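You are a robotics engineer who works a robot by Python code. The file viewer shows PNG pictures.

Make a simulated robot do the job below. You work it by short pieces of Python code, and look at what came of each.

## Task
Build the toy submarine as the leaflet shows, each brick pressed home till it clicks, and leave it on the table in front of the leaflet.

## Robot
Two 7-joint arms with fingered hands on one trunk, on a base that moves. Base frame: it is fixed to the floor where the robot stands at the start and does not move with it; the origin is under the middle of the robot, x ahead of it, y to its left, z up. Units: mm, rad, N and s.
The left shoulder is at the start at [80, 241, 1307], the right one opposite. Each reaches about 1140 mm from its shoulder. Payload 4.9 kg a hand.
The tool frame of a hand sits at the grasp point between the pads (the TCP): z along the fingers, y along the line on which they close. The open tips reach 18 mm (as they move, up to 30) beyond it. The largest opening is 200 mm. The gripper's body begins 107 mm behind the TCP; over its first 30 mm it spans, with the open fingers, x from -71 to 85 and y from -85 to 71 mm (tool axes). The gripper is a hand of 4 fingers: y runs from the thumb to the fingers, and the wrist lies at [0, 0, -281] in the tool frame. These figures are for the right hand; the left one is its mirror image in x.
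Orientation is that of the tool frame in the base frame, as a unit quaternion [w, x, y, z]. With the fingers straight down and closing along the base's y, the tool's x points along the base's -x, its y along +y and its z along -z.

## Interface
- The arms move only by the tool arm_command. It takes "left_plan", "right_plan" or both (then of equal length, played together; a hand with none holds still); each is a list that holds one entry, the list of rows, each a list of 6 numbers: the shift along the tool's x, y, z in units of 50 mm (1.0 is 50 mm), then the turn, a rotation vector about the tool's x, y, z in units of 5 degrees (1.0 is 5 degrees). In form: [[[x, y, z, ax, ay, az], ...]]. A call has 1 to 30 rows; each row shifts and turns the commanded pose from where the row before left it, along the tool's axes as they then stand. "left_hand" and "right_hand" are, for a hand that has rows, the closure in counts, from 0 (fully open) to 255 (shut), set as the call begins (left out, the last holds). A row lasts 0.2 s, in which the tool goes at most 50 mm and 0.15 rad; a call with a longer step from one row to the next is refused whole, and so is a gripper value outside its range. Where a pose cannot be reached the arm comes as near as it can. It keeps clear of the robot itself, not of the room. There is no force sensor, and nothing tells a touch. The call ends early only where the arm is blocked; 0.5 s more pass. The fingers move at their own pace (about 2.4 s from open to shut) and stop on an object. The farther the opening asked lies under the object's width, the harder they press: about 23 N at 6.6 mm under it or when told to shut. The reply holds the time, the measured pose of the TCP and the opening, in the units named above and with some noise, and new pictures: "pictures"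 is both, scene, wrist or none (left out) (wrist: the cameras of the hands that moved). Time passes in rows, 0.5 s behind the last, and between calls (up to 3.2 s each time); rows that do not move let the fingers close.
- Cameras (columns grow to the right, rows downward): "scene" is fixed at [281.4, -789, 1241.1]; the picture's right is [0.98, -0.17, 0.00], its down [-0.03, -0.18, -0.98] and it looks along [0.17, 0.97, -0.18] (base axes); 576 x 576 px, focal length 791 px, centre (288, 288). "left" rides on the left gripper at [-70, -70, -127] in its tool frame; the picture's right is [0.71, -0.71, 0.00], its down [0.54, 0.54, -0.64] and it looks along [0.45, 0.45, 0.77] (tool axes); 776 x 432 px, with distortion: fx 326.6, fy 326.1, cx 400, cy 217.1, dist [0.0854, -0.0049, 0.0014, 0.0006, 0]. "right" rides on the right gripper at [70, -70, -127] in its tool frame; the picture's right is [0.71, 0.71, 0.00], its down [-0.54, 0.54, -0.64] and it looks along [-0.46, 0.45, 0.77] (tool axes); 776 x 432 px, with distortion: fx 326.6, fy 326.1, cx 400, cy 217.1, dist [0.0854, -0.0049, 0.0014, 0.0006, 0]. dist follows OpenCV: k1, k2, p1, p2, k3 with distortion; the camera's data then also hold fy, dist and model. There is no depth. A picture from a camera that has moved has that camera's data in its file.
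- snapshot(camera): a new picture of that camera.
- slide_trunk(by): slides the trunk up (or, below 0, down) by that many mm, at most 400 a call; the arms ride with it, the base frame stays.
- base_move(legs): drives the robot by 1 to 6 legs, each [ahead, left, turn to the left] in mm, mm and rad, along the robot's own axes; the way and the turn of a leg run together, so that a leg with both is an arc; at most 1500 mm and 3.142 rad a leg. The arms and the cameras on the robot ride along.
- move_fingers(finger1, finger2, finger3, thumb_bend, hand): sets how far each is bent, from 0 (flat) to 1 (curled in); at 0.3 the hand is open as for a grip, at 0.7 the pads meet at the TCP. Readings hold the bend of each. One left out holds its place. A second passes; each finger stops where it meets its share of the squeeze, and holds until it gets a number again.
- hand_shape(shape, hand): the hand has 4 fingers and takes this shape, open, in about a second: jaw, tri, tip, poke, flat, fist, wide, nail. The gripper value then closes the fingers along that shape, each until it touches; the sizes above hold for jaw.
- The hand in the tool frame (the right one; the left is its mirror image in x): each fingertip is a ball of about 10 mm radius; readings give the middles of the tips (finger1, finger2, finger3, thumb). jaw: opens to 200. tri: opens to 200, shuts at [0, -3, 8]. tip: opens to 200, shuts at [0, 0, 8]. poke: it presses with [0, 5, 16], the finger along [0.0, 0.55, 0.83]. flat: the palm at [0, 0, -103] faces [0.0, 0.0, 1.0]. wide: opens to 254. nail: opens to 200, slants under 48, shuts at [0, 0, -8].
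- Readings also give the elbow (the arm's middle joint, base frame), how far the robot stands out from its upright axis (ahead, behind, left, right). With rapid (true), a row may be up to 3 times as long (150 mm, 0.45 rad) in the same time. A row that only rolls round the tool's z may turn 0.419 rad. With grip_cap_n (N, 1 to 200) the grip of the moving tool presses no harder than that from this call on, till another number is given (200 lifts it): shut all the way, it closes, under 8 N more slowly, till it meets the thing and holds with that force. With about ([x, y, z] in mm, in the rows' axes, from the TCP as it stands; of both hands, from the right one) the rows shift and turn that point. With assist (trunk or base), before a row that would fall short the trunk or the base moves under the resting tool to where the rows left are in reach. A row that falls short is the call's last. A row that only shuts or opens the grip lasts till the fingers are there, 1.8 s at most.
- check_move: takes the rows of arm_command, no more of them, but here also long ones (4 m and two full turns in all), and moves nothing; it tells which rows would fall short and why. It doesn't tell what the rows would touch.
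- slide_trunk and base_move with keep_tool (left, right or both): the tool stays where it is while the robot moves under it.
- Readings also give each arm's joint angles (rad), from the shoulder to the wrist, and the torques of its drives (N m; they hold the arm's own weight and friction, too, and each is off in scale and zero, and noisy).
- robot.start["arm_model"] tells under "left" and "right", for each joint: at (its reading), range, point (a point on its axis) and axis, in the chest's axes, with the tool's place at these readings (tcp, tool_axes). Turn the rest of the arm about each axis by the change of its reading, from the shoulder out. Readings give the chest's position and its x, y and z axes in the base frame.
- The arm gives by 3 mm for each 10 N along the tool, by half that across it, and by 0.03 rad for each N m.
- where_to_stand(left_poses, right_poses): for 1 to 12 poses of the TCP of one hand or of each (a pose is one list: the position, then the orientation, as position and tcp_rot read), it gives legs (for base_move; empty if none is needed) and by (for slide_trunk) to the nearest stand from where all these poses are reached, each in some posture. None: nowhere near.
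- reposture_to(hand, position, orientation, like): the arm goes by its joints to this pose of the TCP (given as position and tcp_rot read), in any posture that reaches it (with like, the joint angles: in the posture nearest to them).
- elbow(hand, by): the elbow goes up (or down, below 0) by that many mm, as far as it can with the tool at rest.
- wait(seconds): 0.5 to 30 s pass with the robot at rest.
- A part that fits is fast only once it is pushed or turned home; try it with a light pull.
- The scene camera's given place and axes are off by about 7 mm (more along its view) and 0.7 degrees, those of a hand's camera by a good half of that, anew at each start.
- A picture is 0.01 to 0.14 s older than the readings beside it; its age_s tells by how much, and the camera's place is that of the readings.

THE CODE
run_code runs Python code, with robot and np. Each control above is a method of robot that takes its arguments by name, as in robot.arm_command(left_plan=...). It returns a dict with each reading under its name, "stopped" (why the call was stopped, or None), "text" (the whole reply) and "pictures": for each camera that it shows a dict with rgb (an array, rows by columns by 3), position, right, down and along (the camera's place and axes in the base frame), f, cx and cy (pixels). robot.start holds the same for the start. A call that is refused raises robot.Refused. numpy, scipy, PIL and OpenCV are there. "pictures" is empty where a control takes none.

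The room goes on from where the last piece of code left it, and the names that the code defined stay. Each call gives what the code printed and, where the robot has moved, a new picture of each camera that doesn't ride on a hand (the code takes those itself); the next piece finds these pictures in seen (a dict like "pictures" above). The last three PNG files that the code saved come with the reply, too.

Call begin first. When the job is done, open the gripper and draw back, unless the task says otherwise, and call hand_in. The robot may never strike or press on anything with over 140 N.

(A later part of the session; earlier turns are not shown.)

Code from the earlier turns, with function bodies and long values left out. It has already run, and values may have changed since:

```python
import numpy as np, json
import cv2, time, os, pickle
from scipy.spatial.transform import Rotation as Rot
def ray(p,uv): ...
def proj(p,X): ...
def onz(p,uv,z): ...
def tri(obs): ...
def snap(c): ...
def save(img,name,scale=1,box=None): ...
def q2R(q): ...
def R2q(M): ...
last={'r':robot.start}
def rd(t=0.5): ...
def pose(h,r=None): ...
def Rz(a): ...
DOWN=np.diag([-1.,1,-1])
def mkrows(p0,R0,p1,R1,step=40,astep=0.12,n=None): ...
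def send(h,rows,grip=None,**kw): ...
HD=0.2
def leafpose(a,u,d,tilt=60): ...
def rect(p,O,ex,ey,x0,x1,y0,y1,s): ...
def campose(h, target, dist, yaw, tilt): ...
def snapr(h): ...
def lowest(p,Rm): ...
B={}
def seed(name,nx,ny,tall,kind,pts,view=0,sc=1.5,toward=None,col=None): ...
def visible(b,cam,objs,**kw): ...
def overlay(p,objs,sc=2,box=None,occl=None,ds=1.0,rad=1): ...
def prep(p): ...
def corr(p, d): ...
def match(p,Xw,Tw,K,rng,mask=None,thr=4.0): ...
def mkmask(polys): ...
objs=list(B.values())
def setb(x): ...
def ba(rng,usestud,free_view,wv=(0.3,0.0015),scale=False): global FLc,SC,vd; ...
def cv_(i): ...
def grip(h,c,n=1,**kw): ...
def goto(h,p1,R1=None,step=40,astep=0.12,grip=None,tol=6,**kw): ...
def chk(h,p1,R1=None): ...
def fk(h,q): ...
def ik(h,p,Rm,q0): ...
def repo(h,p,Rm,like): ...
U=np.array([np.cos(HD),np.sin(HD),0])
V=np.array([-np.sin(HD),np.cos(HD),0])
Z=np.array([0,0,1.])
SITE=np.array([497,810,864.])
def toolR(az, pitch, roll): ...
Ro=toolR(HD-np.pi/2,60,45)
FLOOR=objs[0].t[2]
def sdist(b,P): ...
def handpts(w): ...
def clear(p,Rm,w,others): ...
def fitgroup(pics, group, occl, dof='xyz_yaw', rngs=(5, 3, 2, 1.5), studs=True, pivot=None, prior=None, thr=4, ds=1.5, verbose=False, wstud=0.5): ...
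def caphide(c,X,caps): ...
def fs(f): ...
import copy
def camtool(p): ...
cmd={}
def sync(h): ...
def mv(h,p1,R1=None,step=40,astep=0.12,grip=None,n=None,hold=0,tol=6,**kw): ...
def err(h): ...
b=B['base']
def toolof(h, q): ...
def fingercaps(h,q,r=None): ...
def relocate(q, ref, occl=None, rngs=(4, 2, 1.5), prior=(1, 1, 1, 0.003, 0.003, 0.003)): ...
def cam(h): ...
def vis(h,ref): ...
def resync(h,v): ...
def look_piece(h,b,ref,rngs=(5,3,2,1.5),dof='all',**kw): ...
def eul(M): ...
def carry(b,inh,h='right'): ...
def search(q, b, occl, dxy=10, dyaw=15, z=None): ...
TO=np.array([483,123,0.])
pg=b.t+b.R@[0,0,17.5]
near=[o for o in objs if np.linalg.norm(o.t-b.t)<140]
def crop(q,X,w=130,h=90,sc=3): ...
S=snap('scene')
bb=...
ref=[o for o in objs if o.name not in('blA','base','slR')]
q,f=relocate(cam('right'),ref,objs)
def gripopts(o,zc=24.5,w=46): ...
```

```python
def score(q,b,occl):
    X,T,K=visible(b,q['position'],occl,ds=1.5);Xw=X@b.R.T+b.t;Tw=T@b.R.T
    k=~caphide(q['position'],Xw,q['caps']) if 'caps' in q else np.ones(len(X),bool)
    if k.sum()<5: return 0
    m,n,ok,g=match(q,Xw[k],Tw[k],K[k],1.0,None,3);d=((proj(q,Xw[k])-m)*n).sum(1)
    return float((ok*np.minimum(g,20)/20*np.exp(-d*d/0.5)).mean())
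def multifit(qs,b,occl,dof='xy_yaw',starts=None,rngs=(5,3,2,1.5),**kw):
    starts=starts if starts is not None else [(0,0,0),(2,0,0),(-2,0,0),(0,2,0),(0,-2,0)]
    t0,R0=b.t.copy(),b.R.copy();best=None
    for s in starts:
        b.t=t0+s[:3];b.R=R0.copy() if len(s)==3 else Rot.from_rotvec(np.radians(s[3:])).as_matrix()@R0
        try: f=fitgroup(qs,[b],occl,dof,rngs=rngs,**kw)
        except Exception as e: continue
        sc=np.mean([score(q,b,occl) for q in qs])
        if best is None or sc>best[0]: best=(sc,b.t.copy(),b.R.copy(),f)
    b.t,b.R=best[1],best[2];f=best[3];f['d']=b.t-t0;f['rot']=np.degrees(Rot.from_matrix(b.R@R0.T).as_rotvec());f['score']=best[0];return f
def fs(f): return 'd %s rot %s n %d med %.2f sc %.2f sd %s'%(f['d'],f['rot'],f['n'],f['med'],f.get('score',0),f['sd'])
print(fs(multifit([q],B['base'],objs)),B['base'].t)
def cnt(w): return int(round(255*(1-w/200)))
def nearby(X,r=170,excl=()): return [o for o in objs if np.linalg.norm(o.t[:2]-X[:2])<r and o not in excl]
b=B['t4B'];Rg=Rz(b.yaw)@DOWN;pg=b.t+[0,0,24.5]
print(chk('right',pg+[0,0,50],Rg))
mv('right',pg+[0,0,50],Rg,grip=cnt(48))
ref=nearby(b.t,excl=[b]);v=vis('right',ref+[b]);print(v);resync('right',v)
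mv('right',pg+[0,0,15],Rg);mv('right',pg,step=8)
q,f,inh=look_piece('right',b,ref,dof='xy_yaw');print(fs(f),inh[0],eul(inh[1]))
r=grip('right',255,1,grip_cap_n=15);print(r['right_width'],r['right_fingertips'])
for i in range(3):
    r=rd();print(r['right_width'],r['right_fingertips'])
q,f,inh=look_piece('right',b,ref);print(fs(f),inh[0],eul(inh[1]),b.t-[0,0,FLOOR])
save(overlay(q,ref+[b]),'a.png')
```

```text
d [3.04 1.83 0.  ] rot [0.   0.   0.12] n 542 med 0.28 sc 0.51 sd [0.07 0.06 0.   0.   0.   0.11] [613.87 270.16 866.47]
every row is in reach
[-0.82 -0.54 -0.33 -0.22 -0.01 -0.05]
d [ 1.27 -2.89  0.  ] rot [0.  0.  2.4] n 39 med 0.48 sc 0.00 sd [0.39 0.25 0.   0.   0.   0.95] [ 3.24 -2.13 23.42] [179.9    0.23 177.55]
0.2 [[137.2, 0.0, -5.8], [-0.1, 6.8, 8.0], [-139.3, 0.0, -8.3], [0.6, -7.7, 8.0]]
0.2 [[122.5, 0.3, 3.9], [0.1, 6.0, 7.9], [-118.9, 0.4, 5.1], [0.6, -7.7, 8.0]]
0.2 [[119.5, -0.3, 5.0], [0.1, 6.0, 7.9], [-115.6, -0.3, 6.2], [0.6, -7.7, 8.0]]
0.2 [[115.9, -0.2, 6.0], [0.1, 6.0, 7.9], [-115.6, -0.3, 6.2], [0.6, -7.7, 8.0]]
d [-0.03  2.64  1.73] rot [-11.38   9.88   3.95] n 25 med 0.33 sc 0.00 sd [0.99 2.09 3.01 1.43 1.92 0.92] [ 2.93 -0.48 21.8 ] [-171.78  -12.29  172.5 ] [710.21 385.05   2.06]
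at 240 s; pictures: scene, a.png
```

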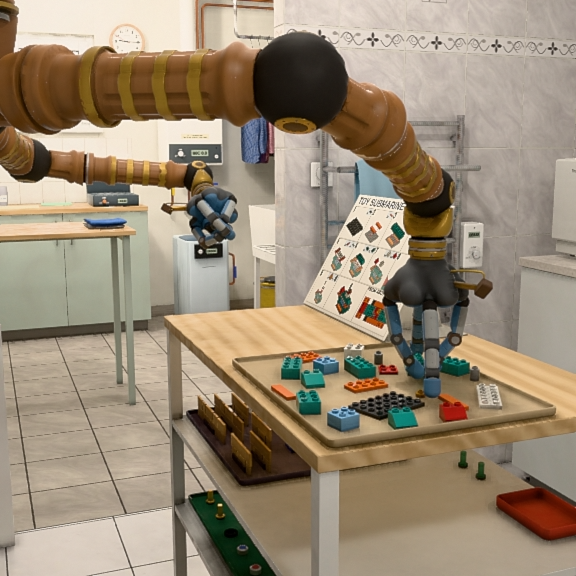

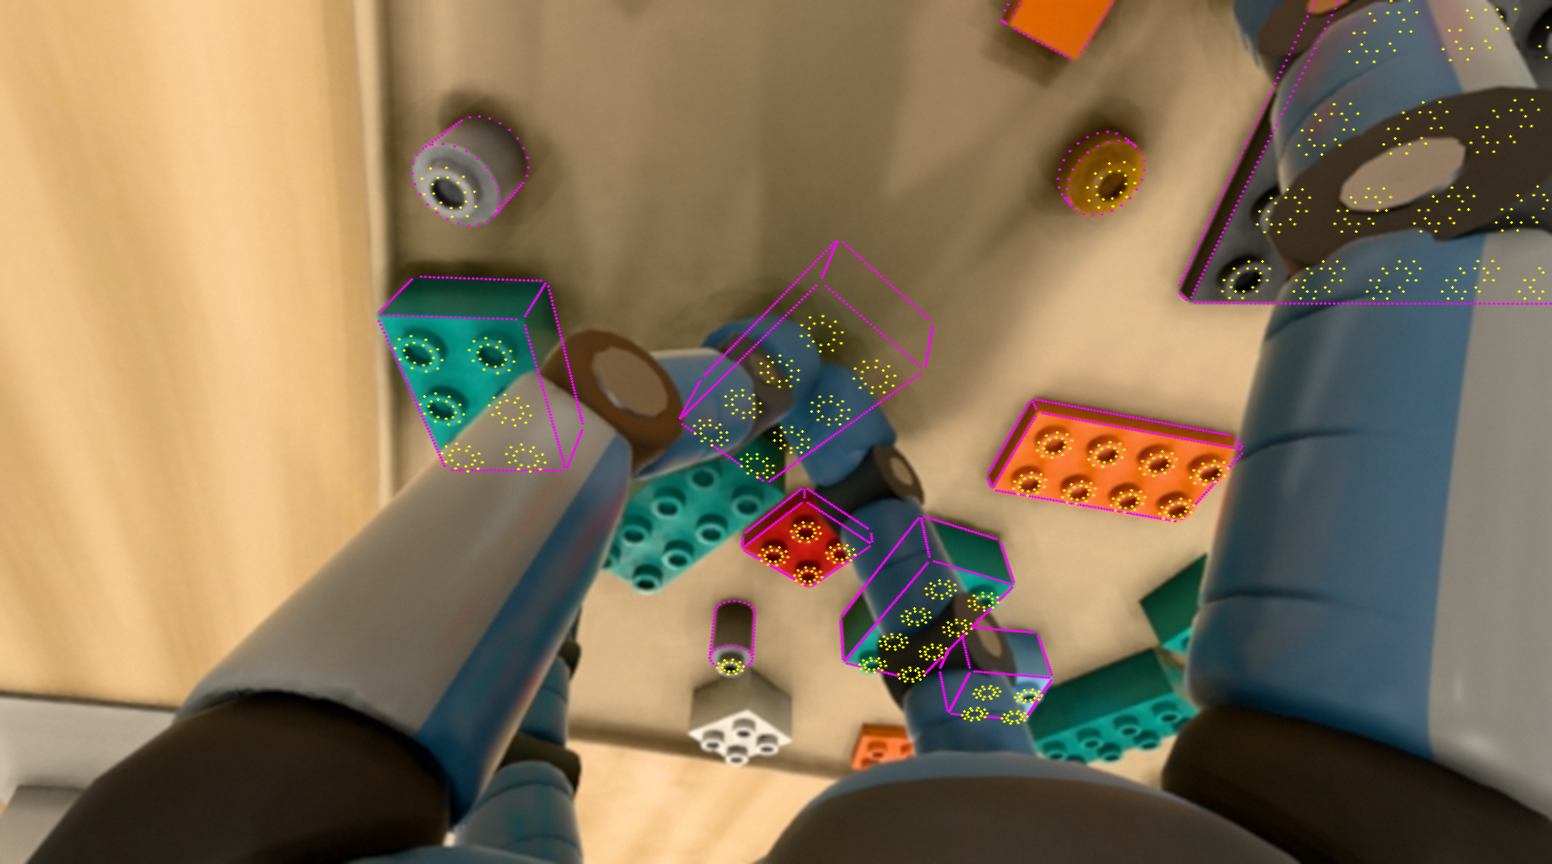

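```python
mv('right',pg+[0,0,90],step=15)
def hs(r,h='right'): return '%s w %.1f tips %s'%(r['time_s'],r[h+'_width'],r[h+'_fingertips'])
print(hs(last['r']))
r=grip('right',150,1,grip_cap_n=200);print('150',hs(r))
r=rd();print(hs(r))
for c in(180,194,200,180):
    r=mv('right',cmd['right'][0]+[0,0,3],grip=c);print(c,hs(r));r=rd();print('   ',hs(r))
r=grip('right',100,1)
b.t=np.array([724.,450,FLOOR]);b.R=Rz(np.radians(76))
ref=[o for o in objs if o is not b]
q,f=relocate(cam('right'),ref,ref);print(fs(f));print(search(q,b,objs,15,16))
print(fs(multifit([q],b,objs)),b.t)
save(overlay(q,objs),'a.png')
```

```text
242.0 w 0.2 tips [[115.9, -0.2, 6.0], [0.1, 6.0, 7.9], [-115.6, -0.3, 6.2], [0.6, -7.7, 8.0]]
150 243.5 w 80.6 tips [[143.9, -0.2, -11.8], [0.1, 50.5, 7.5], [-144.3, 0.0, -10.8], [0.3, -50.9, 7.9]]
244.0 w 80.6 tips [[143.9, -0.2, -11.8], [0.1, 50.5, 7.5], [-144.3, 0.0, -10.8], [0.3, -50.9, 7.9]]
180 244.9 w 64.1 tips [[143.1, -1.0, -9.7], [0.0, 38.7, 6.8], [-142.1, 0.6, -9.7], [0.2, -39.4, 6.6]]
    245.4 w 57.9 tips [[143.4, -0.5, -10.6], [-0.5, 31.1, 5.9], [-142.5, 0.2, -10.7], [0.0, -33.5, 6.5]]
194 246.1 w 48.6 tips [[144.0, -0.3, -11.8], [-0.4, 30.2, 7.0], [-144.2, -0.1, -13.3], [0.2, -32.4, 6.9]]
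    246.6 w 47.4 tips [[146.0, 0.5, -14.0], [0.4, 33.3, 8.6], [-146.1, -0.5, -14.4], [0.7, -33.5, 8.0]]
200 247.3 w 43.7 tips [[143.6, 0.3, -11.7], [0.1, 26.3, 6.0], [-146.3, -0.5, -13.3], [-0.8, -28.1, 5.9]]
    247.8 w 43.2 tips [[146.0, 0.3, -12.9], [0.0, 31.3, 8.3], [-143.9, 0.0, -11.4], [-0.3, -30.6, 7.4]]
180 248.5 w 59.0 tips [[146.0, 0.3, -12.9], [-0.5, 39.3, 7.9], [-143.9, 0.0, -11.4], [-0.7, -38.9, 7.8]]
    249.0 w 59.3 tips [[146.0, 0.3, -12.9], [-0.5, 39.3, 7.9], [-143.9, 0.0, -11.4], [-0.7, -38.9, 7.8]]
d [ 0.05 -1.24 -0.6 ] rot [-0.1   0.05  0.  ] n 2239 med 0.32 sc 0.00 sd [0.11 0.12 0.13 0.04 0.05 0.02]
(np.float64(140.28591658444049), np.float64(0.03490658503988659), np.float64(-5.0), np.float64(-3.0))
d [-1.26  1.33  0.  ] rot [ 0.    0.   -0.27] n 334 med 0.24 sc 0.58 sd [0.07 0.1  0.   0.   0.   0.2 ] [717.74 448.33 866.47]
at 251 s; pictures: scene, a.png
```

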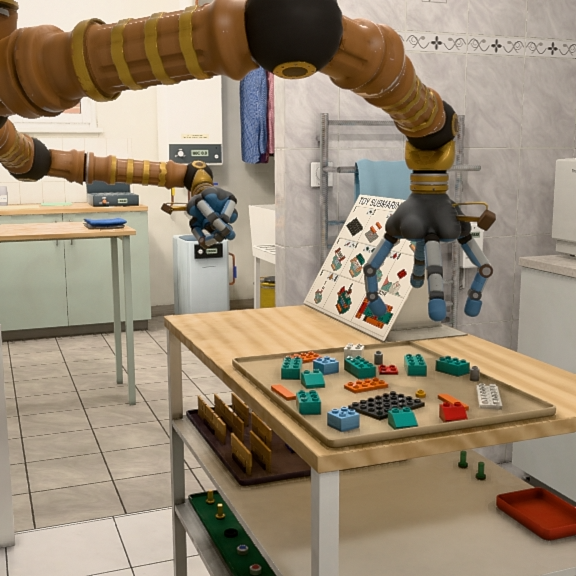

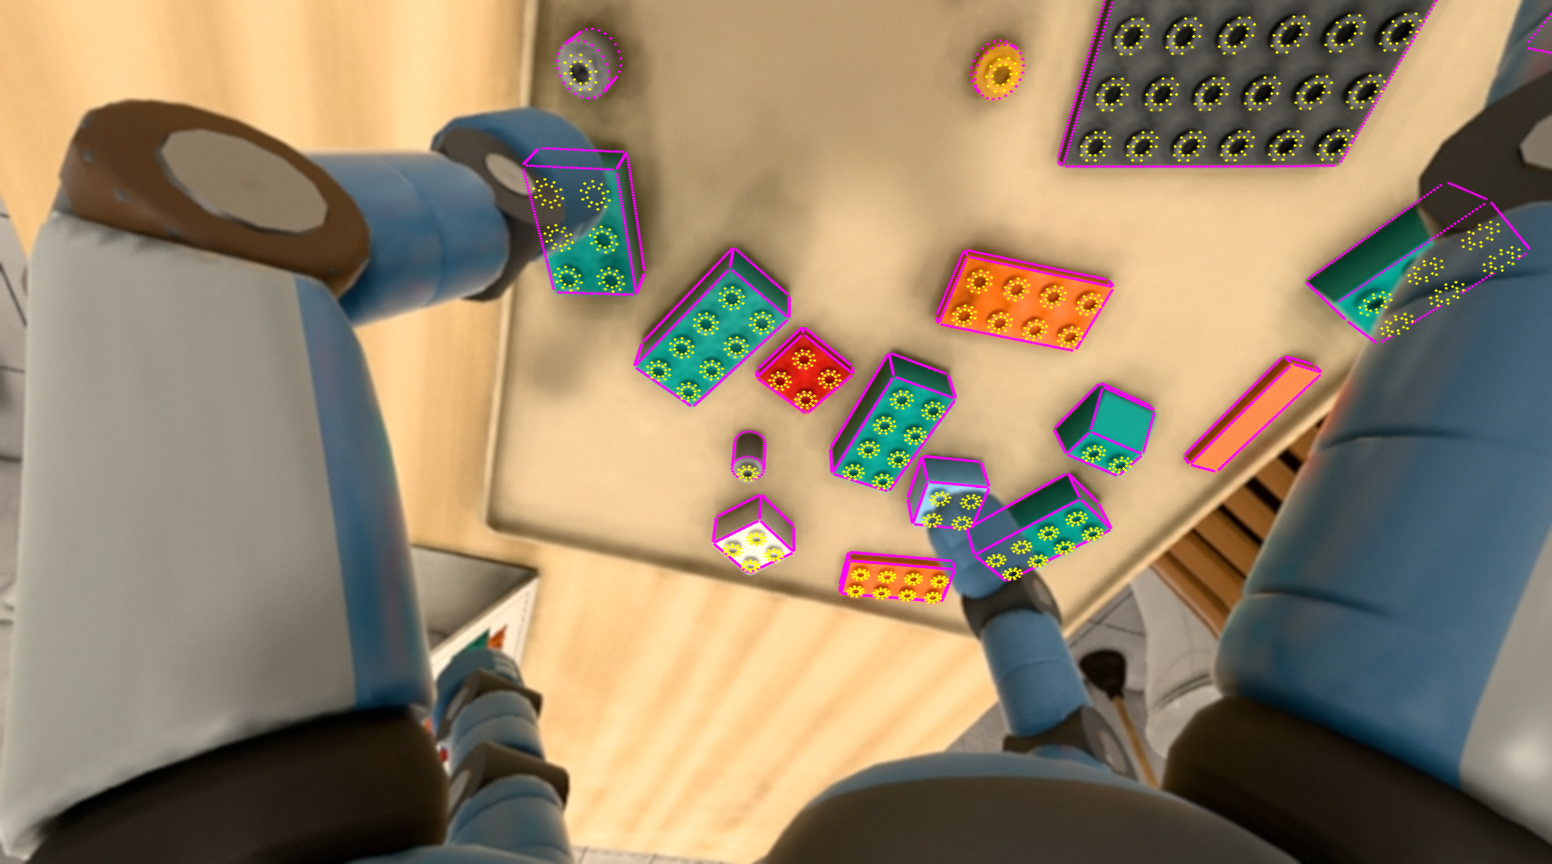

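```python
def tips(r=None,h='right'):
    r=r or last['r'];t=np.array(r[h+'_fingertips']);return '%.1f w%.1f | %.1f,%.1f  %.1f,%.1f | side %.0f,%.0f %.0f,%.0f'%(r['time_s'],r[h+'_width'],t[1,1],t[1,2],t[3,1],t[3,2],t[0,0],t[0,2],t[2,0],t[2,2])
mv('right',cmd['right'][0]+[0,0,30])
for sh,cap in(('tip',200),('tip',4),('jaw',200)):
    robot.hand_shape(shape=sh,hand='right')
    grip('right',150,2,grip_cap_n=cap);rd(1.5);print(sh,cap,tips())
    grip('right',194,1);print('   ',tips())
    for i in range(6): rd();print('   ',tips())
    mv('right',cmd['right'][0]+[0,0,20],step=20);print('   up',tips());mv('right',cmd['right'][0]-[0,0,20],step=20);print('   dn',tips())
```

```text
tip 200 256.7 w82.3 | 50.2,8.1  -50.7,8.6 | side 144,-11 -146,-13
    258.2 w48.6 | 32.3,7.5  -34.4,8.1 | side 143,-11 -146,-13
    258.7 w48.6 | 32.3,7.5  -34.4,8.1 | side 144,-11 -146,-13
    259.2 w48.6 | 32.3,7.5  -34.4,8.1 | side 144,-11 -146,-13
    259.8 w48.6 | 32.3,7.5  -34.4,8.1 | side 144,-11 -146,-13
    260.3 w48.6 | 32.3,7.5  -34.4,8.1 | side 144,-11 -146,-13
    260.8 w48.6 | 32.3,7.5  -34.4,8.1 | side 144,-11 -146,-13
    261.3 w48.6 | 32.3,7.5  -34.4,8.1 | side 144,-11 -146,-13
   up 262.0 w48.6 | 32.3,7.5  -34.4,8.1 | side 144,-11 -146,-13
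   dn 262.7 w48.6 | 32.3,7.5  -34.4,8.1 | side 144,-11 -146,-13
tip 4 267.9 w80.5 | 50.6,8.1  -51.7,8.7 | side 146,-13 -145,-12
    269.0 w49.4 | 33.2,7.3  -32.0,6.7 | side 145,-13 -142,-10
    269.5 w47.2 | 34.8,7.5  -34.4,7.9 | side 146,-13 -146,-13
    270.0 w47.2 | 34.8,7.5  -34.4,7.9 | side 146,-13 -146,-13
    270.5 w47.2 | 34.8,7.5  -34.4,7.9 | side 146,-13 -146,-13
    271.0 w47.2 | 34.8,7.5  -34.4,7.9 | side 146,-13 -146,-13
    271.5 w47.2 | 34.8,7.5  -34.4,7.9 | side 146,-13 -146,-13
    272.0 w47.2 | 34.8,7.5  -34.4,7.9 | side 146,-13 -146,-13
   up 272.7 w47.2 | 34.8,7.5  -34.4,7.9 | side 146,-13 -146,-13
   dn 273.6 w47.2 | 34.8,7.5  -34.4,7.9 | side 146,-13 -146,-13
jaw 200 279.1 w82.3 | 50.6,7.3  -51.1,8.0 | side 49,8 -51,8
    280.8 w46.9 | 30.2,6.2  -31.1,7.6 | side 29,6 -30,5
    281.3 w47.5 | 32.8,7.8  -34.1,8.0 | side 33,8 -34,8
    281.8 w47.6 | 32.8,7.8  -34.1,8.0 | side 33,8 -34,8
    282.3 w47.6 | 32.8,7.8  -34.1,8.0 | side 33,8 -34,8
    282.8 w47.6 | 32.8,7.8  -34.1,8.0 | side 33,8 -34,8
    283.3 w47.6 | 32.8,7.8  -34.1,8.0 | side 33,8 -34,8
    283.8 w47.6 | 32.8,7.8  -34.1,8.0 | side 33,8 -34,8
   up 284.5 w47.6 | 32.8,7.8  -34.1,8.0 | side 33,8 -34,8
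   dn 285.4 w47.6 | 32.8,7.8  -34.1,8.0 | side 33,8 -34,8
at 285 s; pictures: scene
```

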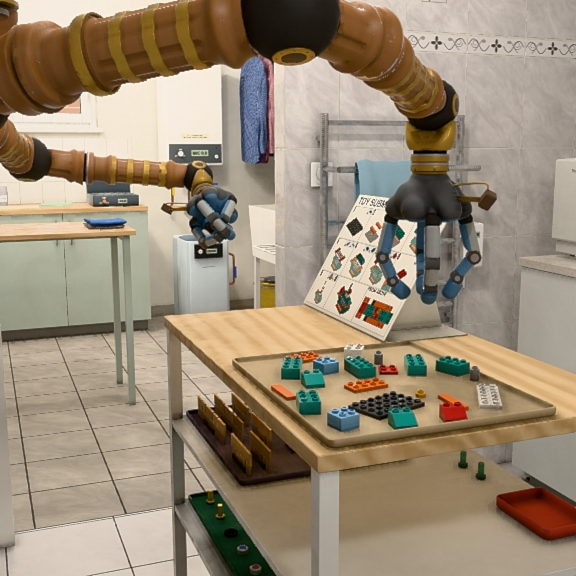

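```python
robot.hand_shape(shape='tip',hand='right');grip('right',150,2)
def uv_(X): d=np.asarray(X)[...,:2]-TO[:2];return np.stack([d@U[:2],d@V[:2]],-1)
def xy_(u,v,z=None): return TO+u*U+v*V+Z*(FLOOR if z is None else z)
class Rim: name='rim'
RIM=Rim()
_sd=sdist
def sdist(b,P):
    if b is RIM:
        w=uv_(P);du=np.maximum(19-w[:,0],w[:,0]-377);dv=np.maximum(9-w[:,1],w[:,1]-439)
        d=np.where((du>0)&(dv>0),np.hypot(du,dv),np.abs(np.maximum(du,dv)))
        return np.hypot(np.maximum(d-2,0),np.maximum(P[:,2]-FLOOR-8,0))
    return _sd(b,P)
def handpts(w,shape='tip'):
    pin=[];side=[]
    for s in(1,-1):
        y=w/2+10
        if shape=='tip': pin+=[[0,s*y,8,11],[0,s*(y+9),-2,12],[0,s*(y+17),-14,10],[0,s*(y+30),-35,11]]
        else: pin+=[[0,s*y,-9,11],[0,s*(y+10),-12,12],[0,s*(y+24),-16,10],[0,s*(y+35),-32,10]]
        side+=[[s*145,0,-12,12],[s*133,0,-3,12],[s*125,0,-25,13]]
    return np.array(pin),np.array(side)
def clear(p,Rm,w,others,shape='tip'):
    out=[]
    for H in handpts(w,shape):
        P=p+H[:,:3]@Rm.T;d=[((sdist(o,P)-H[:,3]).min(),o.name) for o in list(others)+[RIM]];m=min(d);out.append((round(float(m[0]),1),m[1]))
    return out
def traymap(extra=None,sc=2.2):
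    im=np.full((int(430*sc),int(520*sc),3),235,np.uint8)
    px=lambda w:np.stack([(480-w[...,1])*sc,(410-w[...,0])*sc],-1)
    cv2.polylines(im,[px(np.array([[19,9],[377,9],[377,439],[19,439.]])).astype(np.int32)],True,(120,90,40),2)
    col=dict(teal=(0,140,120),red=(210,20,20),black=(50,50,50),blue=(120,170,220),orange=(245,120,30),white=(255,255,255),yellow=(240,190,0),grey=(140,140,140))
    for k in range(0,450,50):
        cv2.putText(im,'u%d'%k,tuple(px(np.array([k,478.])).astype(int)),0,0.45,(0,0,0));cv2.putText(im,'v%d'%k,tuple(px(np.array([-10.,k])).astype(int)),0,0.45,(0,0,0))
    for o in objs:
        c=np.array([[1,1,0],[1,-1,0],[-1,-1,0],[-1,1,0]])*[o.nx*8,o.ny*8,0]@o.R.T+o.t;pp=px(uv_(c)).astype(np.int32)
        cv2.fillPoly(im,[pp],col[o.col]);cv2.polylines(im,[pp],True,(0,0,0));cv2.putText(im,o.name,tuple(px(uv_(o.t)).astype(int)+[-14,4]),0,0.5,(255,0,255),1)
    for X,r in extra or []: cv2.circle(im,tuple(px(uv_(X)).astype(int)),int(r*sc),(0,0,255),1)
    return im
for n in('t4B','t4A','t4C'): gripopts(B[n],w=42)
ex=[]
for n in('tiA','tiB'):
    o=B[n];Rm=Rz(o.yaw)@DOWN;p=o.t+[0,0,2];print(n,uv_(o.t),clear(p,Rm,26,[x for x in objs if x is not o],'nail'))
    for H in handpts(26,'nail'): ex+=[(p+Rm@h[:3],h[3]) for h in H]
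o=B['base']
for s in(1,-1):
    Rm=Rz(o.yaw)@DOWN;p=o.t+o.R@[0,24*s,8.4];print('place',s,clear(p,Rm,26,[x for x in objs if x is not o],'nail'))
    for H in handpts(26,'nail'): ex+=[(p+Rm@h[:3],h[3]) for h in H]
save(traymap(ex),'a.png')
```

```text
t4B 0 [(-8.3, 't3B'), (5.9, 'yel')]
t4A 0 [(-2.8, 'blB'), (9.1, 'tiA')]
t4C 0 [(-3.8, 'red'), (5.5, 'base')]
tiA [ 40.04 234.49] [(-8.0, 'rim'), (-4.8, 'blA')]
tiB [256.77  96.86] [(-2.1, 'w6'), (-3.5, 't4B')]
place 1 [(10.6, 'orA'), (-7.6, 'rim')]
place -1 [(9.3, 'slA'), (-2.0, 'blA')]
at 289 s; pictures: scene, a.png
```

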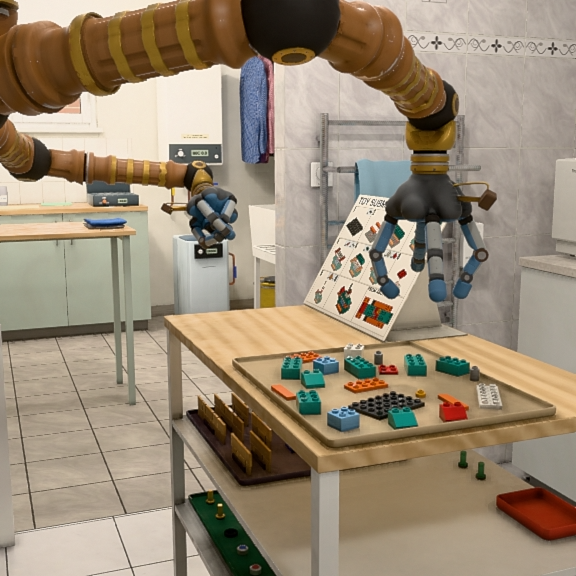

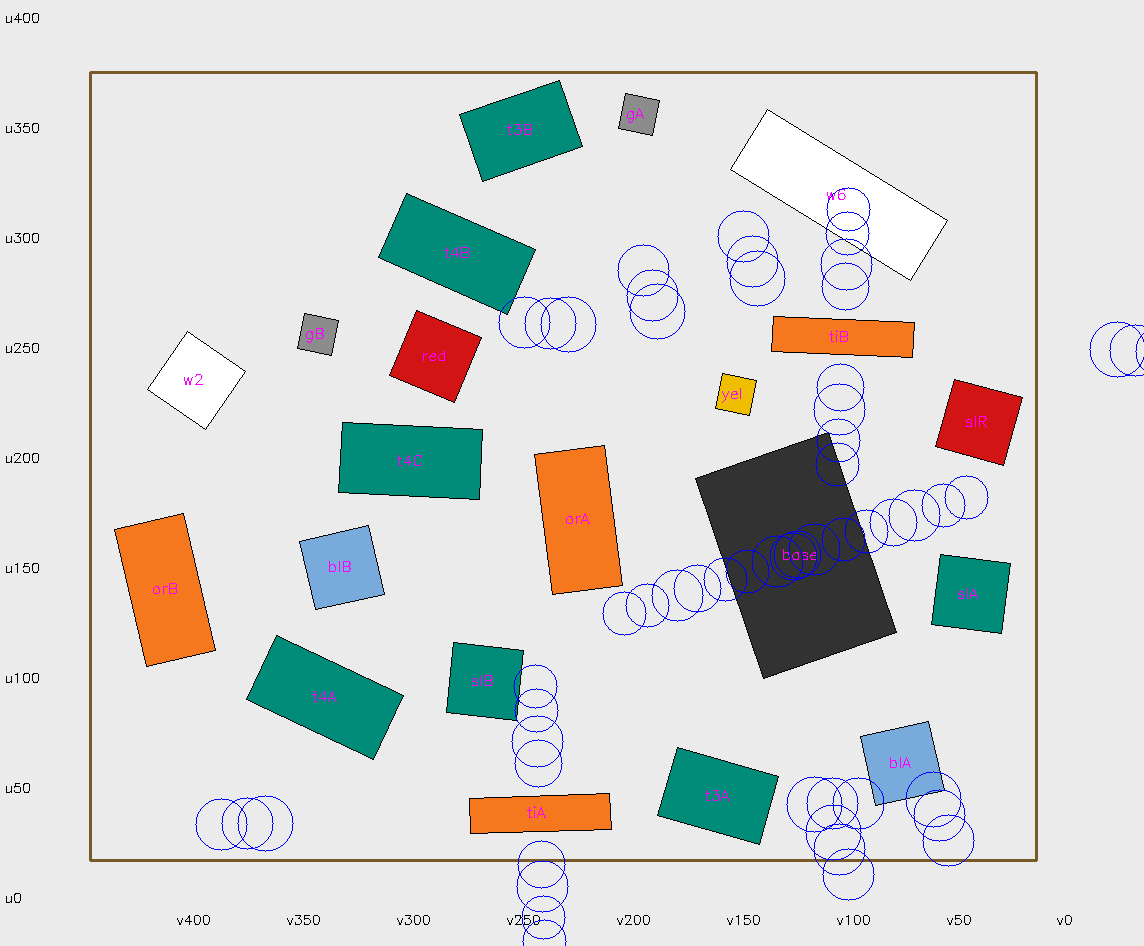

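```python
def openw(w,h='right',tries=6):
    r=grip(h,cnt(w),2)
    for i in range(tries):
        t=np.array(r[h+'_fingertips'])
        if abs(r[h+'_width']-w)<3 and abs(t[1,1]-w/2-10)<2.5 and abs(t[3,1]+w/2+10)<2.5 and i>0: return r
        r=rd()
    raise RuntimeError('opening '+tips())
def j7(h='right'): return last['r'][h+'_joint angles'][6]
def besty(yaw,sym=np.pi,want=HD+0.3):
    return yaw+sym*np.round((want-yaw)/sym)
def travel(p,Rm,zs=None,h='right'):
    p0,R0=cmd[h];zs=zs or max(p0[2],p[2],FLOOR+85)
    if zs>p0[2]+1: mv(h,[p0[0],p0[1],zs],R0,step=25)
    mv(h,[p[0],p[1],zs],Rm)
    if zs>p[2]+1: mv(h,p,Rm,step=25)
def approach(b,yaw,zc,w,off=(0,0),shape='tip'):
    # hover, open, refit the part and the arm's offset; returns the grip pose
    k=yaw-b.yaw;Rg=Rz(yaw)@DOWN
    travel(b.t+b.R@[off[0],off[1],0]+[0,0,zc+40],Rg)
    if last['r']['right_shape']!=shape: last['r']=robot.hand_shape(shape=shape,hand='right')
    openw(w);ref=[o for o in nearby(b.t,200,[b])]
    q=cam('right')
    if len(ref)>=2:
        q,f0=relocate(q,ref,objs)
    f=multifit([q],b,ref+[b],'xy_yaw' if b.kind!='round' else 'xy');tp,tR=toolof('right',q)
    v=np.concatenate([tp-cmd['right'][0],np.degrees(Rot.from_matrix(tR@cmd['right'][1].T).as_rotvec())])
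    print('approach',b.name,fs(f),'arm',v);resync('right',v)
    if f['score']<0.25: save(overlay(q,ref+[b]),'a.png');raise RuntimeError('poor fit')
    Rg=Rz(b.yaw+k)@DOWN;pg=b.t+b.R@[off[0],off[1],0]+[0,0,zc]
    print('clear',clear(pg,Rg,w,[o for o in objs if o is not b],shape))
    return pg,Rg,ref
b=B['blA'];pg,Rg,ref=approach(b,besty(b.yaw,want=1.5),24,44)
mv('right',pg+[0,0,20],Rg);print(tips());mv('right',pg,step=7);print(tips())
q,f,inh=look_piece('right',b,ref,dof='xy_yaw');print(fs(f),inh[0],eul(inh[1]));save(overlay(q,ref+[b]),'a.png')
```

```text
approach blA d [2.08 0.76 0.  ] rot [0.   0.   0.46] n 165 med 0.09 sc 0.65 sd [0.09 0.07 0.   0.   0.   0.35] arm [-0.71 -1.4   0.09  0.06  0.17  0.03]
clear [(4.3, 'rim'), (7.8, 't3A')]
295.9 w43.1 | 32.3,7.4  -32.6,8.7 | side 143,-11 -146,-14
297.2 w43.1 | 32.3,7.4  -32.6,8.7 | side 143,-11 -146,-14
d [-0.06 -0.13  0.  ] rot [0.   0.   0.09] n 198 med 0.19 sc 0.00 sd [0.07 0.06 0.   0.   0.   0.35] [ 0.03  0.56 23.04] [179.96  -0.06 179.95]
at 297 s; pictures: scene, a.png
```

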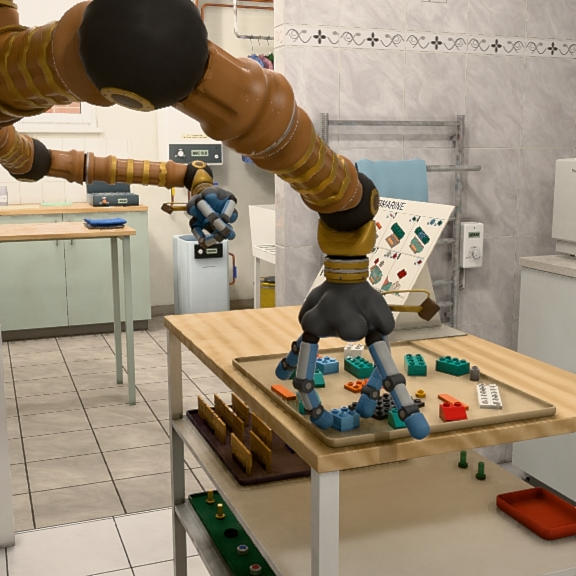

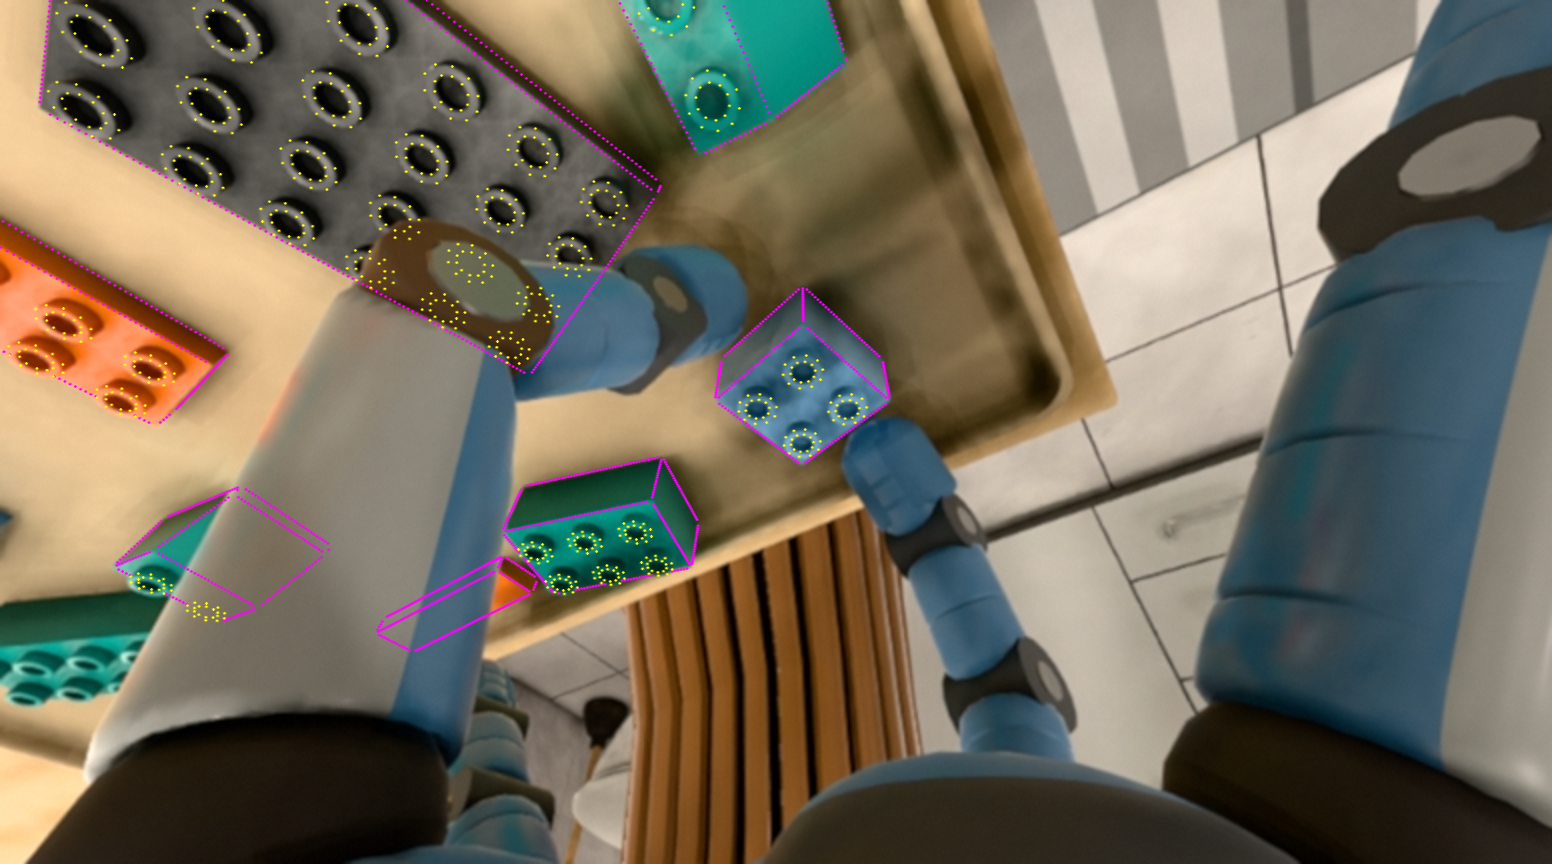

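```python
grip('right',255,1,grip_cap_n=10);print(tips())
q,f,inh=look_piece('right',b,ref);print(fs(f),inh[0],eul(inh[1]))
for i in range(2): rd();print(tips())
q,f,inh=look_piece('right',b,ref);print(fs(f),inh[0],eul(inh[1]))
mv('right',pg+[0,0,30],step=8);print(tips());carry(b,inh)
q,f,inh=look_piece('right',b,ref);print(fs(f),inh[0],eul(inh[1]));save(overlay(q,ref+[b]),'a.png')
```

```text
298.4 w15.6 | 21.8,10.2  -19.1,8.7 | side 145,-11 -145,-12
d [0.74 0.29 0.28] rot [ 0.23 -0.51  0.15] n 165 med 0.19 sc 0.00 sd [0.42 0.11 0.53 0.46 0.62 0.33] [ 0.28  0.01 24.1 ] [179.33  -0.05 179.84]
299.0 w13.9 | 21.2,9.3  -17.9,9.4 | side 131,-2 -132,-2
299.5 w13.9 | 21.6,9.9  -16.5,9.4 | side 119,4 -121,5
d [-0.93  0.02  0.92] rot [ 0.35 -1.05 -0.03] n 165 med 0.19 sc 0.00 sd [0.44 0.11 0.55 0.46 0.65 0.33] [ 0.31  0.39 22.69] [177.98  -0.16 179.79]
300.9 w14.0 | 21.0,9.9  -16.5,9.4 | side 116,6 -115,7
d [0.61 0.24 0.24] rot [-0.38 -0.11 -0.1 ] n 165 med 0.18 sc 0.00 sd [0.4  0.1  0.5  0.43 0.63 0.32] [ 0.46  0.31 21.97] [ 178.    -0.5 -180. ]
at 301 s; pictures: scene, a.png
```

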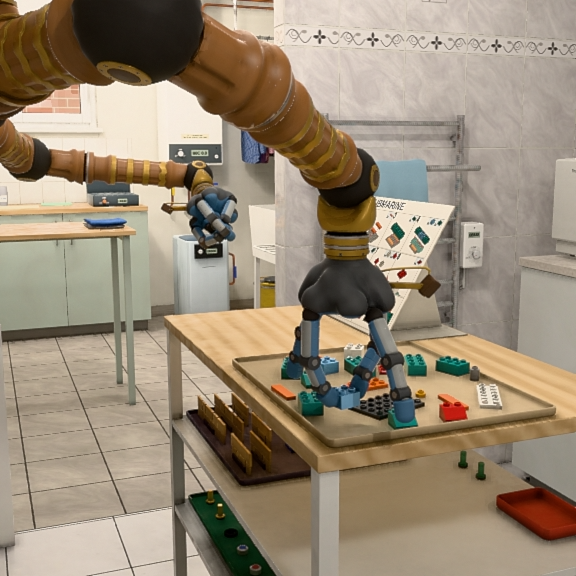

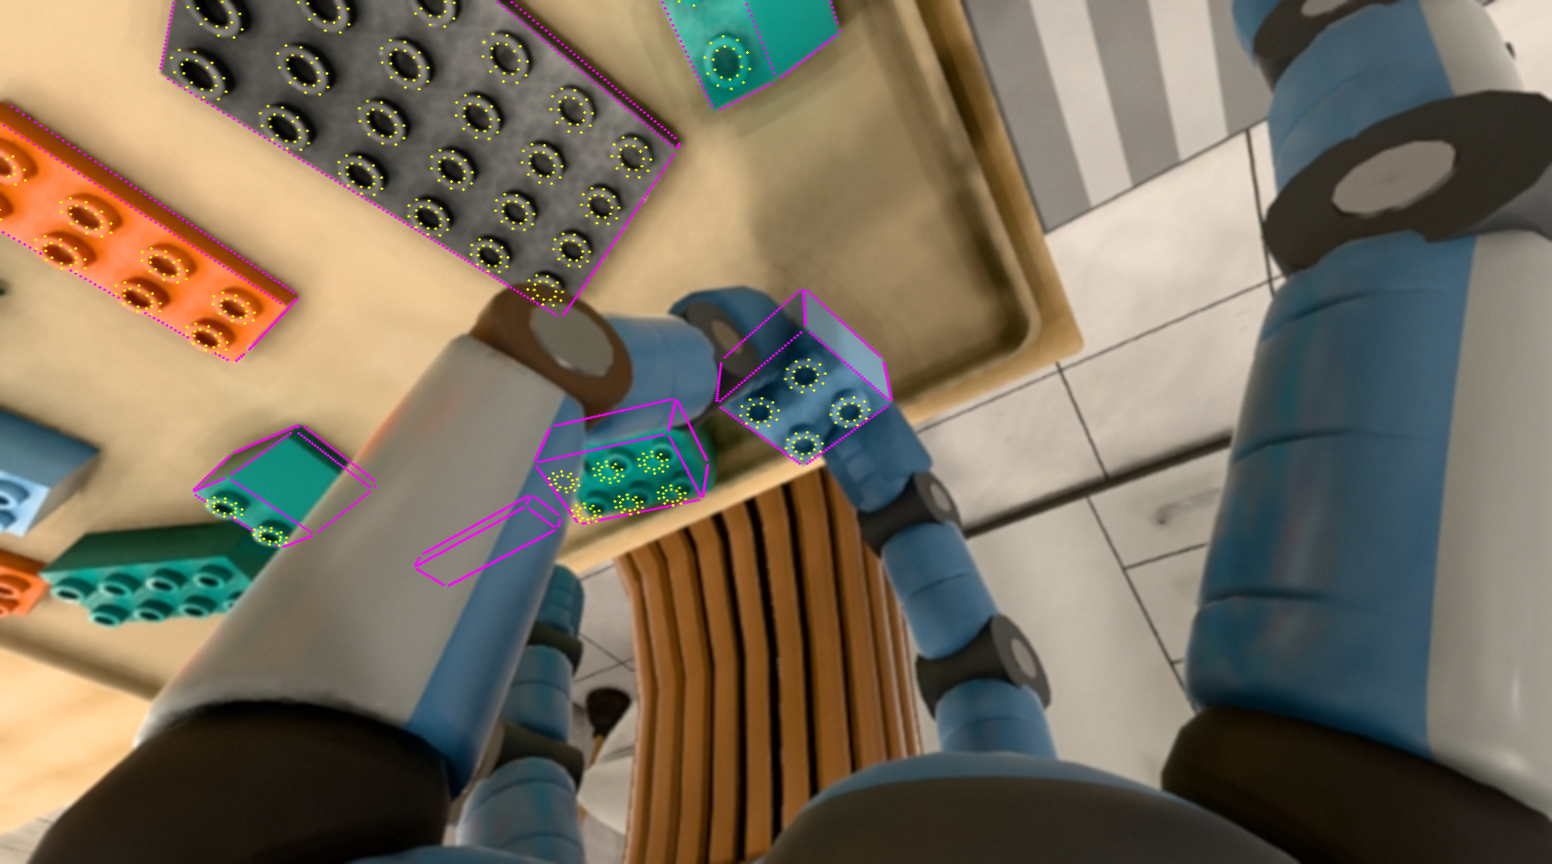

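```python
save(q,'a.png',5,(320,110,490,270))
mv('right',pg+[0,0,80],step=15);print(tips())
Rs=Rz(HD+np.pi/2-0.5)@DOWN
mv('right',xy_(170,560,FLOOR+100),Rs,step=25);print(tips())
mv('left',SITE+V*130+U*20+Z*100,Ro)
mv('right',xy_(170,560,FLOOR+60),Rs,step=25);print(tips())
ql=cam('left');save(ql,'b.png',2)
```

```text
302.2 w14.0 | 21.0,9.9  -16.5,9.4 | side 116,6 -115,7
307.6 w13.9 | 21.9,10.2  -16.5,9.4 | side 116,6 -115,7
311.1 w13.9 | 21.9,10.2  -16.5,9.4 | side 116,6 -115,7
at 311 s; pictures: scene, a.png, b.png
```

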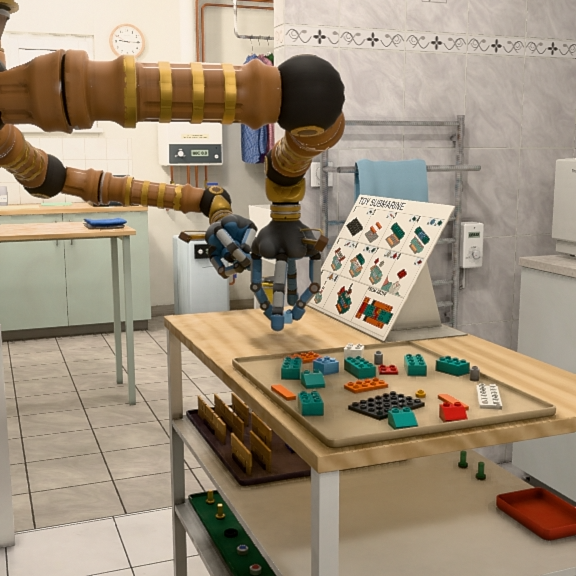

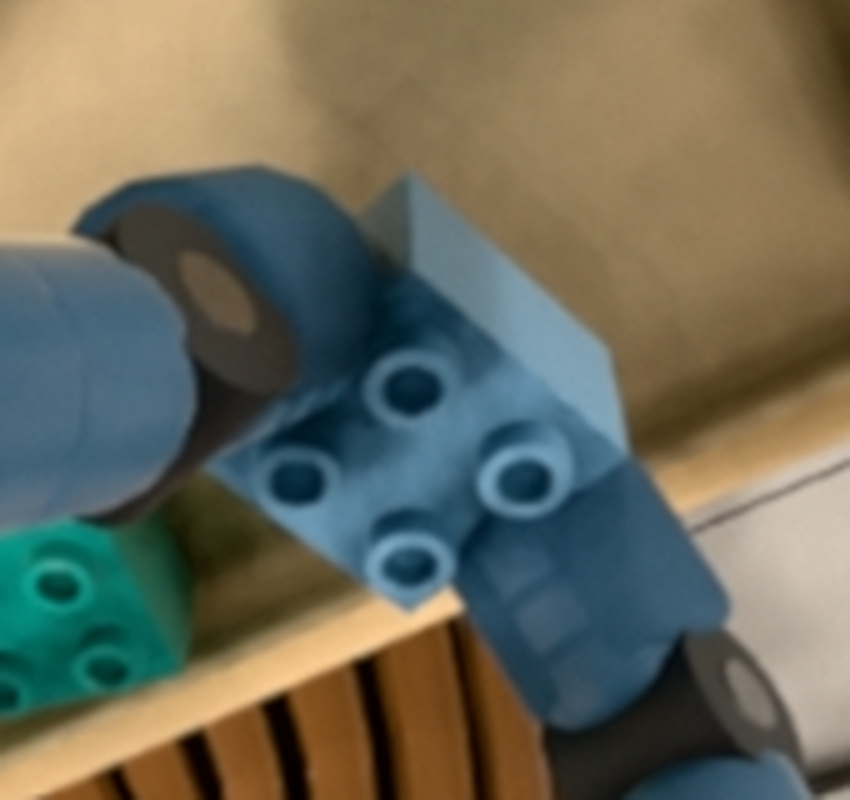

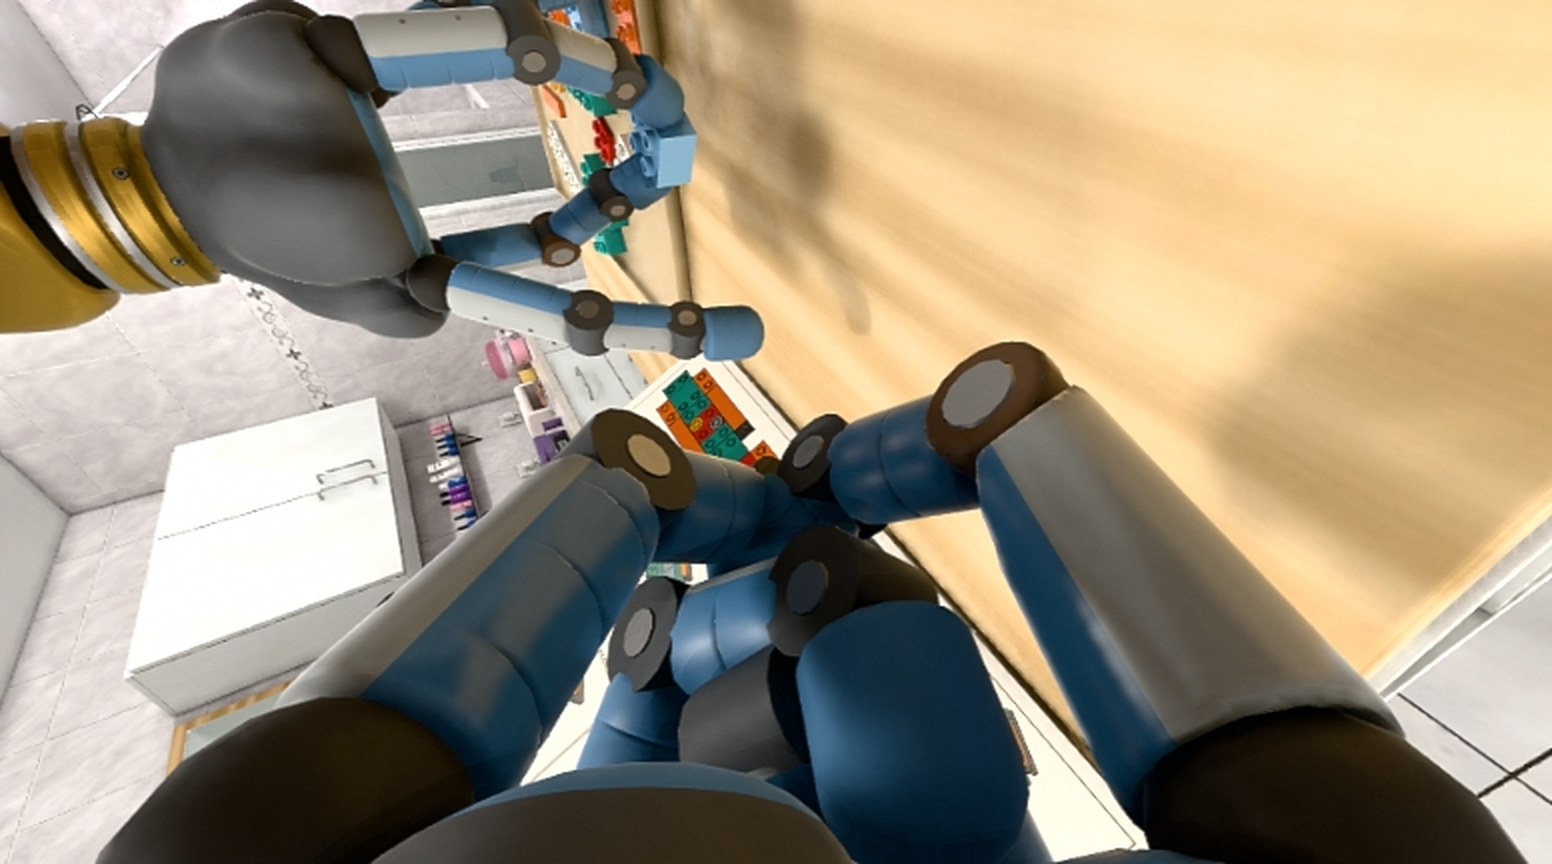

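```python
mv('left',SITE+V*200+U*20+Z*100,Ro)
Rs=Rz(HD+np.pi/2)@DOWN
mv('right',xy_(110,500,FLOOR+60),Rs,step=25)
mv('right',xy_(110,500,FLOOR+23.5),Rs,step=10)
def inhand(b,inh,h='right',**kw):
    q=cam(h);tp,tR=toolof(h,q);b.t=tp+tR@inh[0];b.R=tR@inh[1]
    f=multifit([q],b,[b],'all',**kw);return q,f,(tR.T@(b.t-tp),tR.T@b.R)
q,f,inh=inhand(b,inh);print(tips(),inh[0],eul(inh[1]),round(f['score'],2))
for cap in(6,3,1.5,6,20):
    grip('right',255,3,grip_cap_n=cap);rd();q,f,inh=inhand(b,inh);print(cap,tips(),inh[0],eul(inh[1]),round(f['score'],2))
grip('right',255,3,grip_cap_n=6)
last['r']=robot.move_fingers(finger1=0,finger3=0,hand='right');print('mf',tips());rd(1);print(tips())
q,f,inh=inhand(b,inh);print(inh[0],eul(inh[1]),round(f['score'],2));save(overlay(q,[b],4,(300,100,500,280)),'a.png')
```

```text
314.8 w13.4 | 21.9,10.2  -16.5,9.4 | side 116,6 -115,7 [ 0.23  0.61 22.45] [177.65  -0.29 179.79] 0.62
6 316.4 w13.9 | 22.3,9.5  -18.5,9.1 | side 116,6 -115,7 [ 0.14  0.82 22.63] [176.62  -0.27 179.7 ] 0.63
3 318.1 w13.4 | 23.2,10.4  -18.5,9.1 | side 130,-1 -132,-2 [ 0.17  0.65 22.91] [176.19  -0.38 179.77] 0.63
1.5 319.7 w13.8 | 21.9,9.7  -17.6,9.9 | side 141,-8 -138,-6 [ 0.22  0.49 22.66] [177.19  -0.27 179.79] 0.59
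6 321.3 w14.1 | 21.9,9.7  -16.9,8.3 | side 115,6 -116,6 [ 0.17  0.54 22.69] [177.86  -0.3  179.81] 0.62
20 322.9 w14.8 | 21.9,9.7  -16.1,8.2 | side 116,7 -116,6 [ 0.18  0.75 22.08] [176.62  -0.39 179.75] 0.59
mf 325.3 w106.1 | 21.9,9.7  -17.3,8.4 | side 118,5 -119,5
326.3 w106.1 | 21.9,9.7  -17.3,8.4 | side 118,5 -119,5
[ 0.2   0.45 22.92] [178.2   -0.34 179.87] 0.64
at 326 s; pictures: scene, a.png
```

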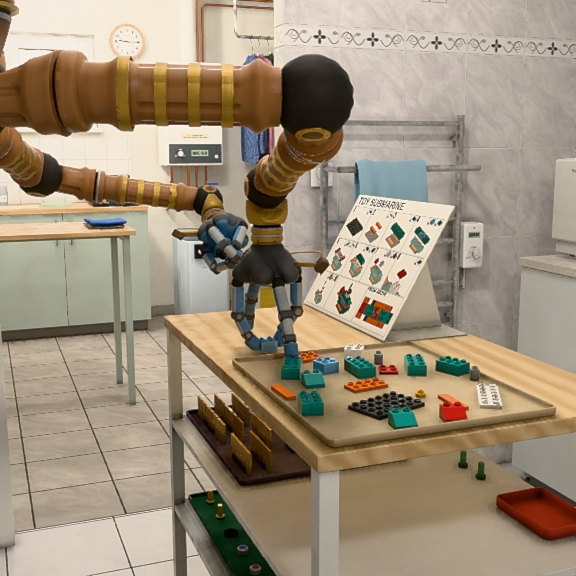

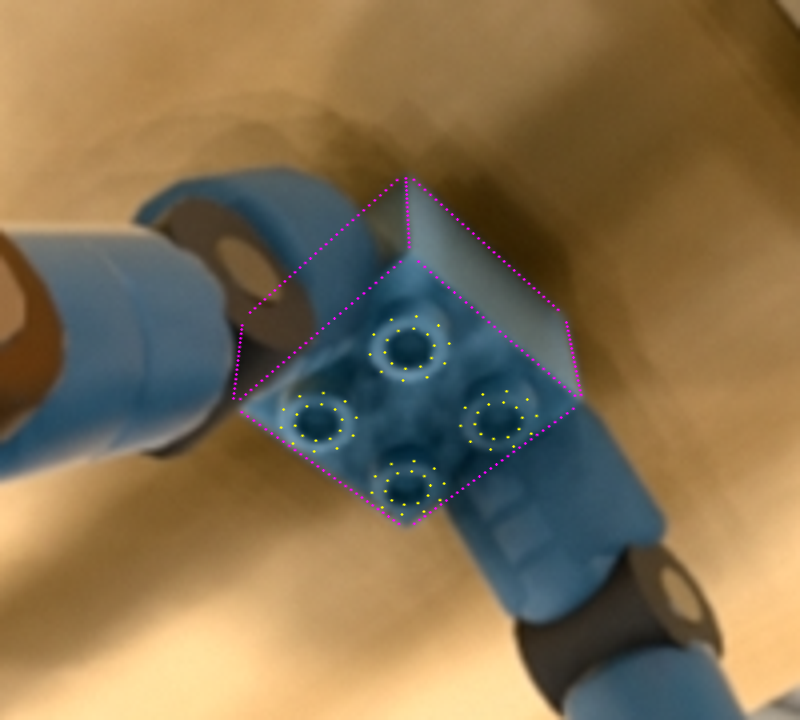

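```python
ref=[B[n] for n in('orB','t4A','blB','w2','t4C','gB','slB')]
for z in(21.5,20.5,19.5,18.5):
    mv('right',xy_(110,500,FLOOR+z));q,f=relocate(cam('right'),ref,ref+[b]);tp,tR=toolof('right',q)
    b.t=tp+tR@inh[0];b.R=tR@inh[1];f=multifit([q],b,[b],'all');inh=(tR.T@(b.t-tp),tR.T@b.R)
    print(z,'tcp',round(tp[2]-FLOOR,2),'brick',round(b.t[2]-FLOOR,2),eul(b.R),tips())
grip('right',cnt(46),2,grip_cap_n=3);print(tips());rd();print(tips())
q,f=relocate(cam('right'),ref,ref+[b]);b.R=Rz(b.yaw);f=multifit([q],b,[b],'xyz_yaw');print(fs(f),b.t-[0,0,FLOOR])
mv('right',cmd['right'][0]+[0,0,50],step=12)
q2,f=relocate(cam('right'),ref,ref+[b]);ql=cam('left');f=multifit([q2],b,[b],'xyz_yaw');print(fs(f),b.t-[0,0,FLOOR])
save(overlay(q2,objs),'a.png');save(overlay(ql,objs),'b.png')
```

```text
21.5 tcp 21.91 brick -1.04 [ -1.75   0.57 101.43] 327.0 w106.1 | 21.9,9.7  -17.3,8.4 | side 118,5 -119,5
20.5 tcp 19.73 brick -3.15 [ -1.74   0.58 101.5 ] 327.7 w106.1 | 21.9,9.7  -17.3,8.4 | side 118,5 -119,5
19.5 tcp 19.37 brick -3.51 [ -1.73   0.62 101.45] 328.4 w106.1 | 21.9,9.7  -17.3,8.4 | side 118,5 -119,5
18.5 tcp 18.44 brick -4.15 [ -0.95   0.12 101.46] 329.1 w106.1 | 21.9,9.7  -17.3,8.4 | side 118,5 -119,5
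331.0 w45.0 | 33.0,7.7  -31.9,8.9 | side 146,-13 -146,-14
331.5 w45.0 | 33.0,7.7  -31.9,8.9 | side 146,-13 -146,-14
d [ 1.51  0.25 -0.82] rot [0.   0.   0.03] n 203 med 0.20 sc 0.62 sd [0.23 0.14 0.37 0.   0.   0.27] [492.84 636.37  -4.97]
d [-1.22 -1.39  0.75] rot [0.   0.   0.05] n 174 med 0.17 sc 0.61 sd [0.3  0.17 0.66 0.   0.   0.41] [491.62 634.97  -4.22]
at 333 s; pictures: scene, a.png, b.png
```

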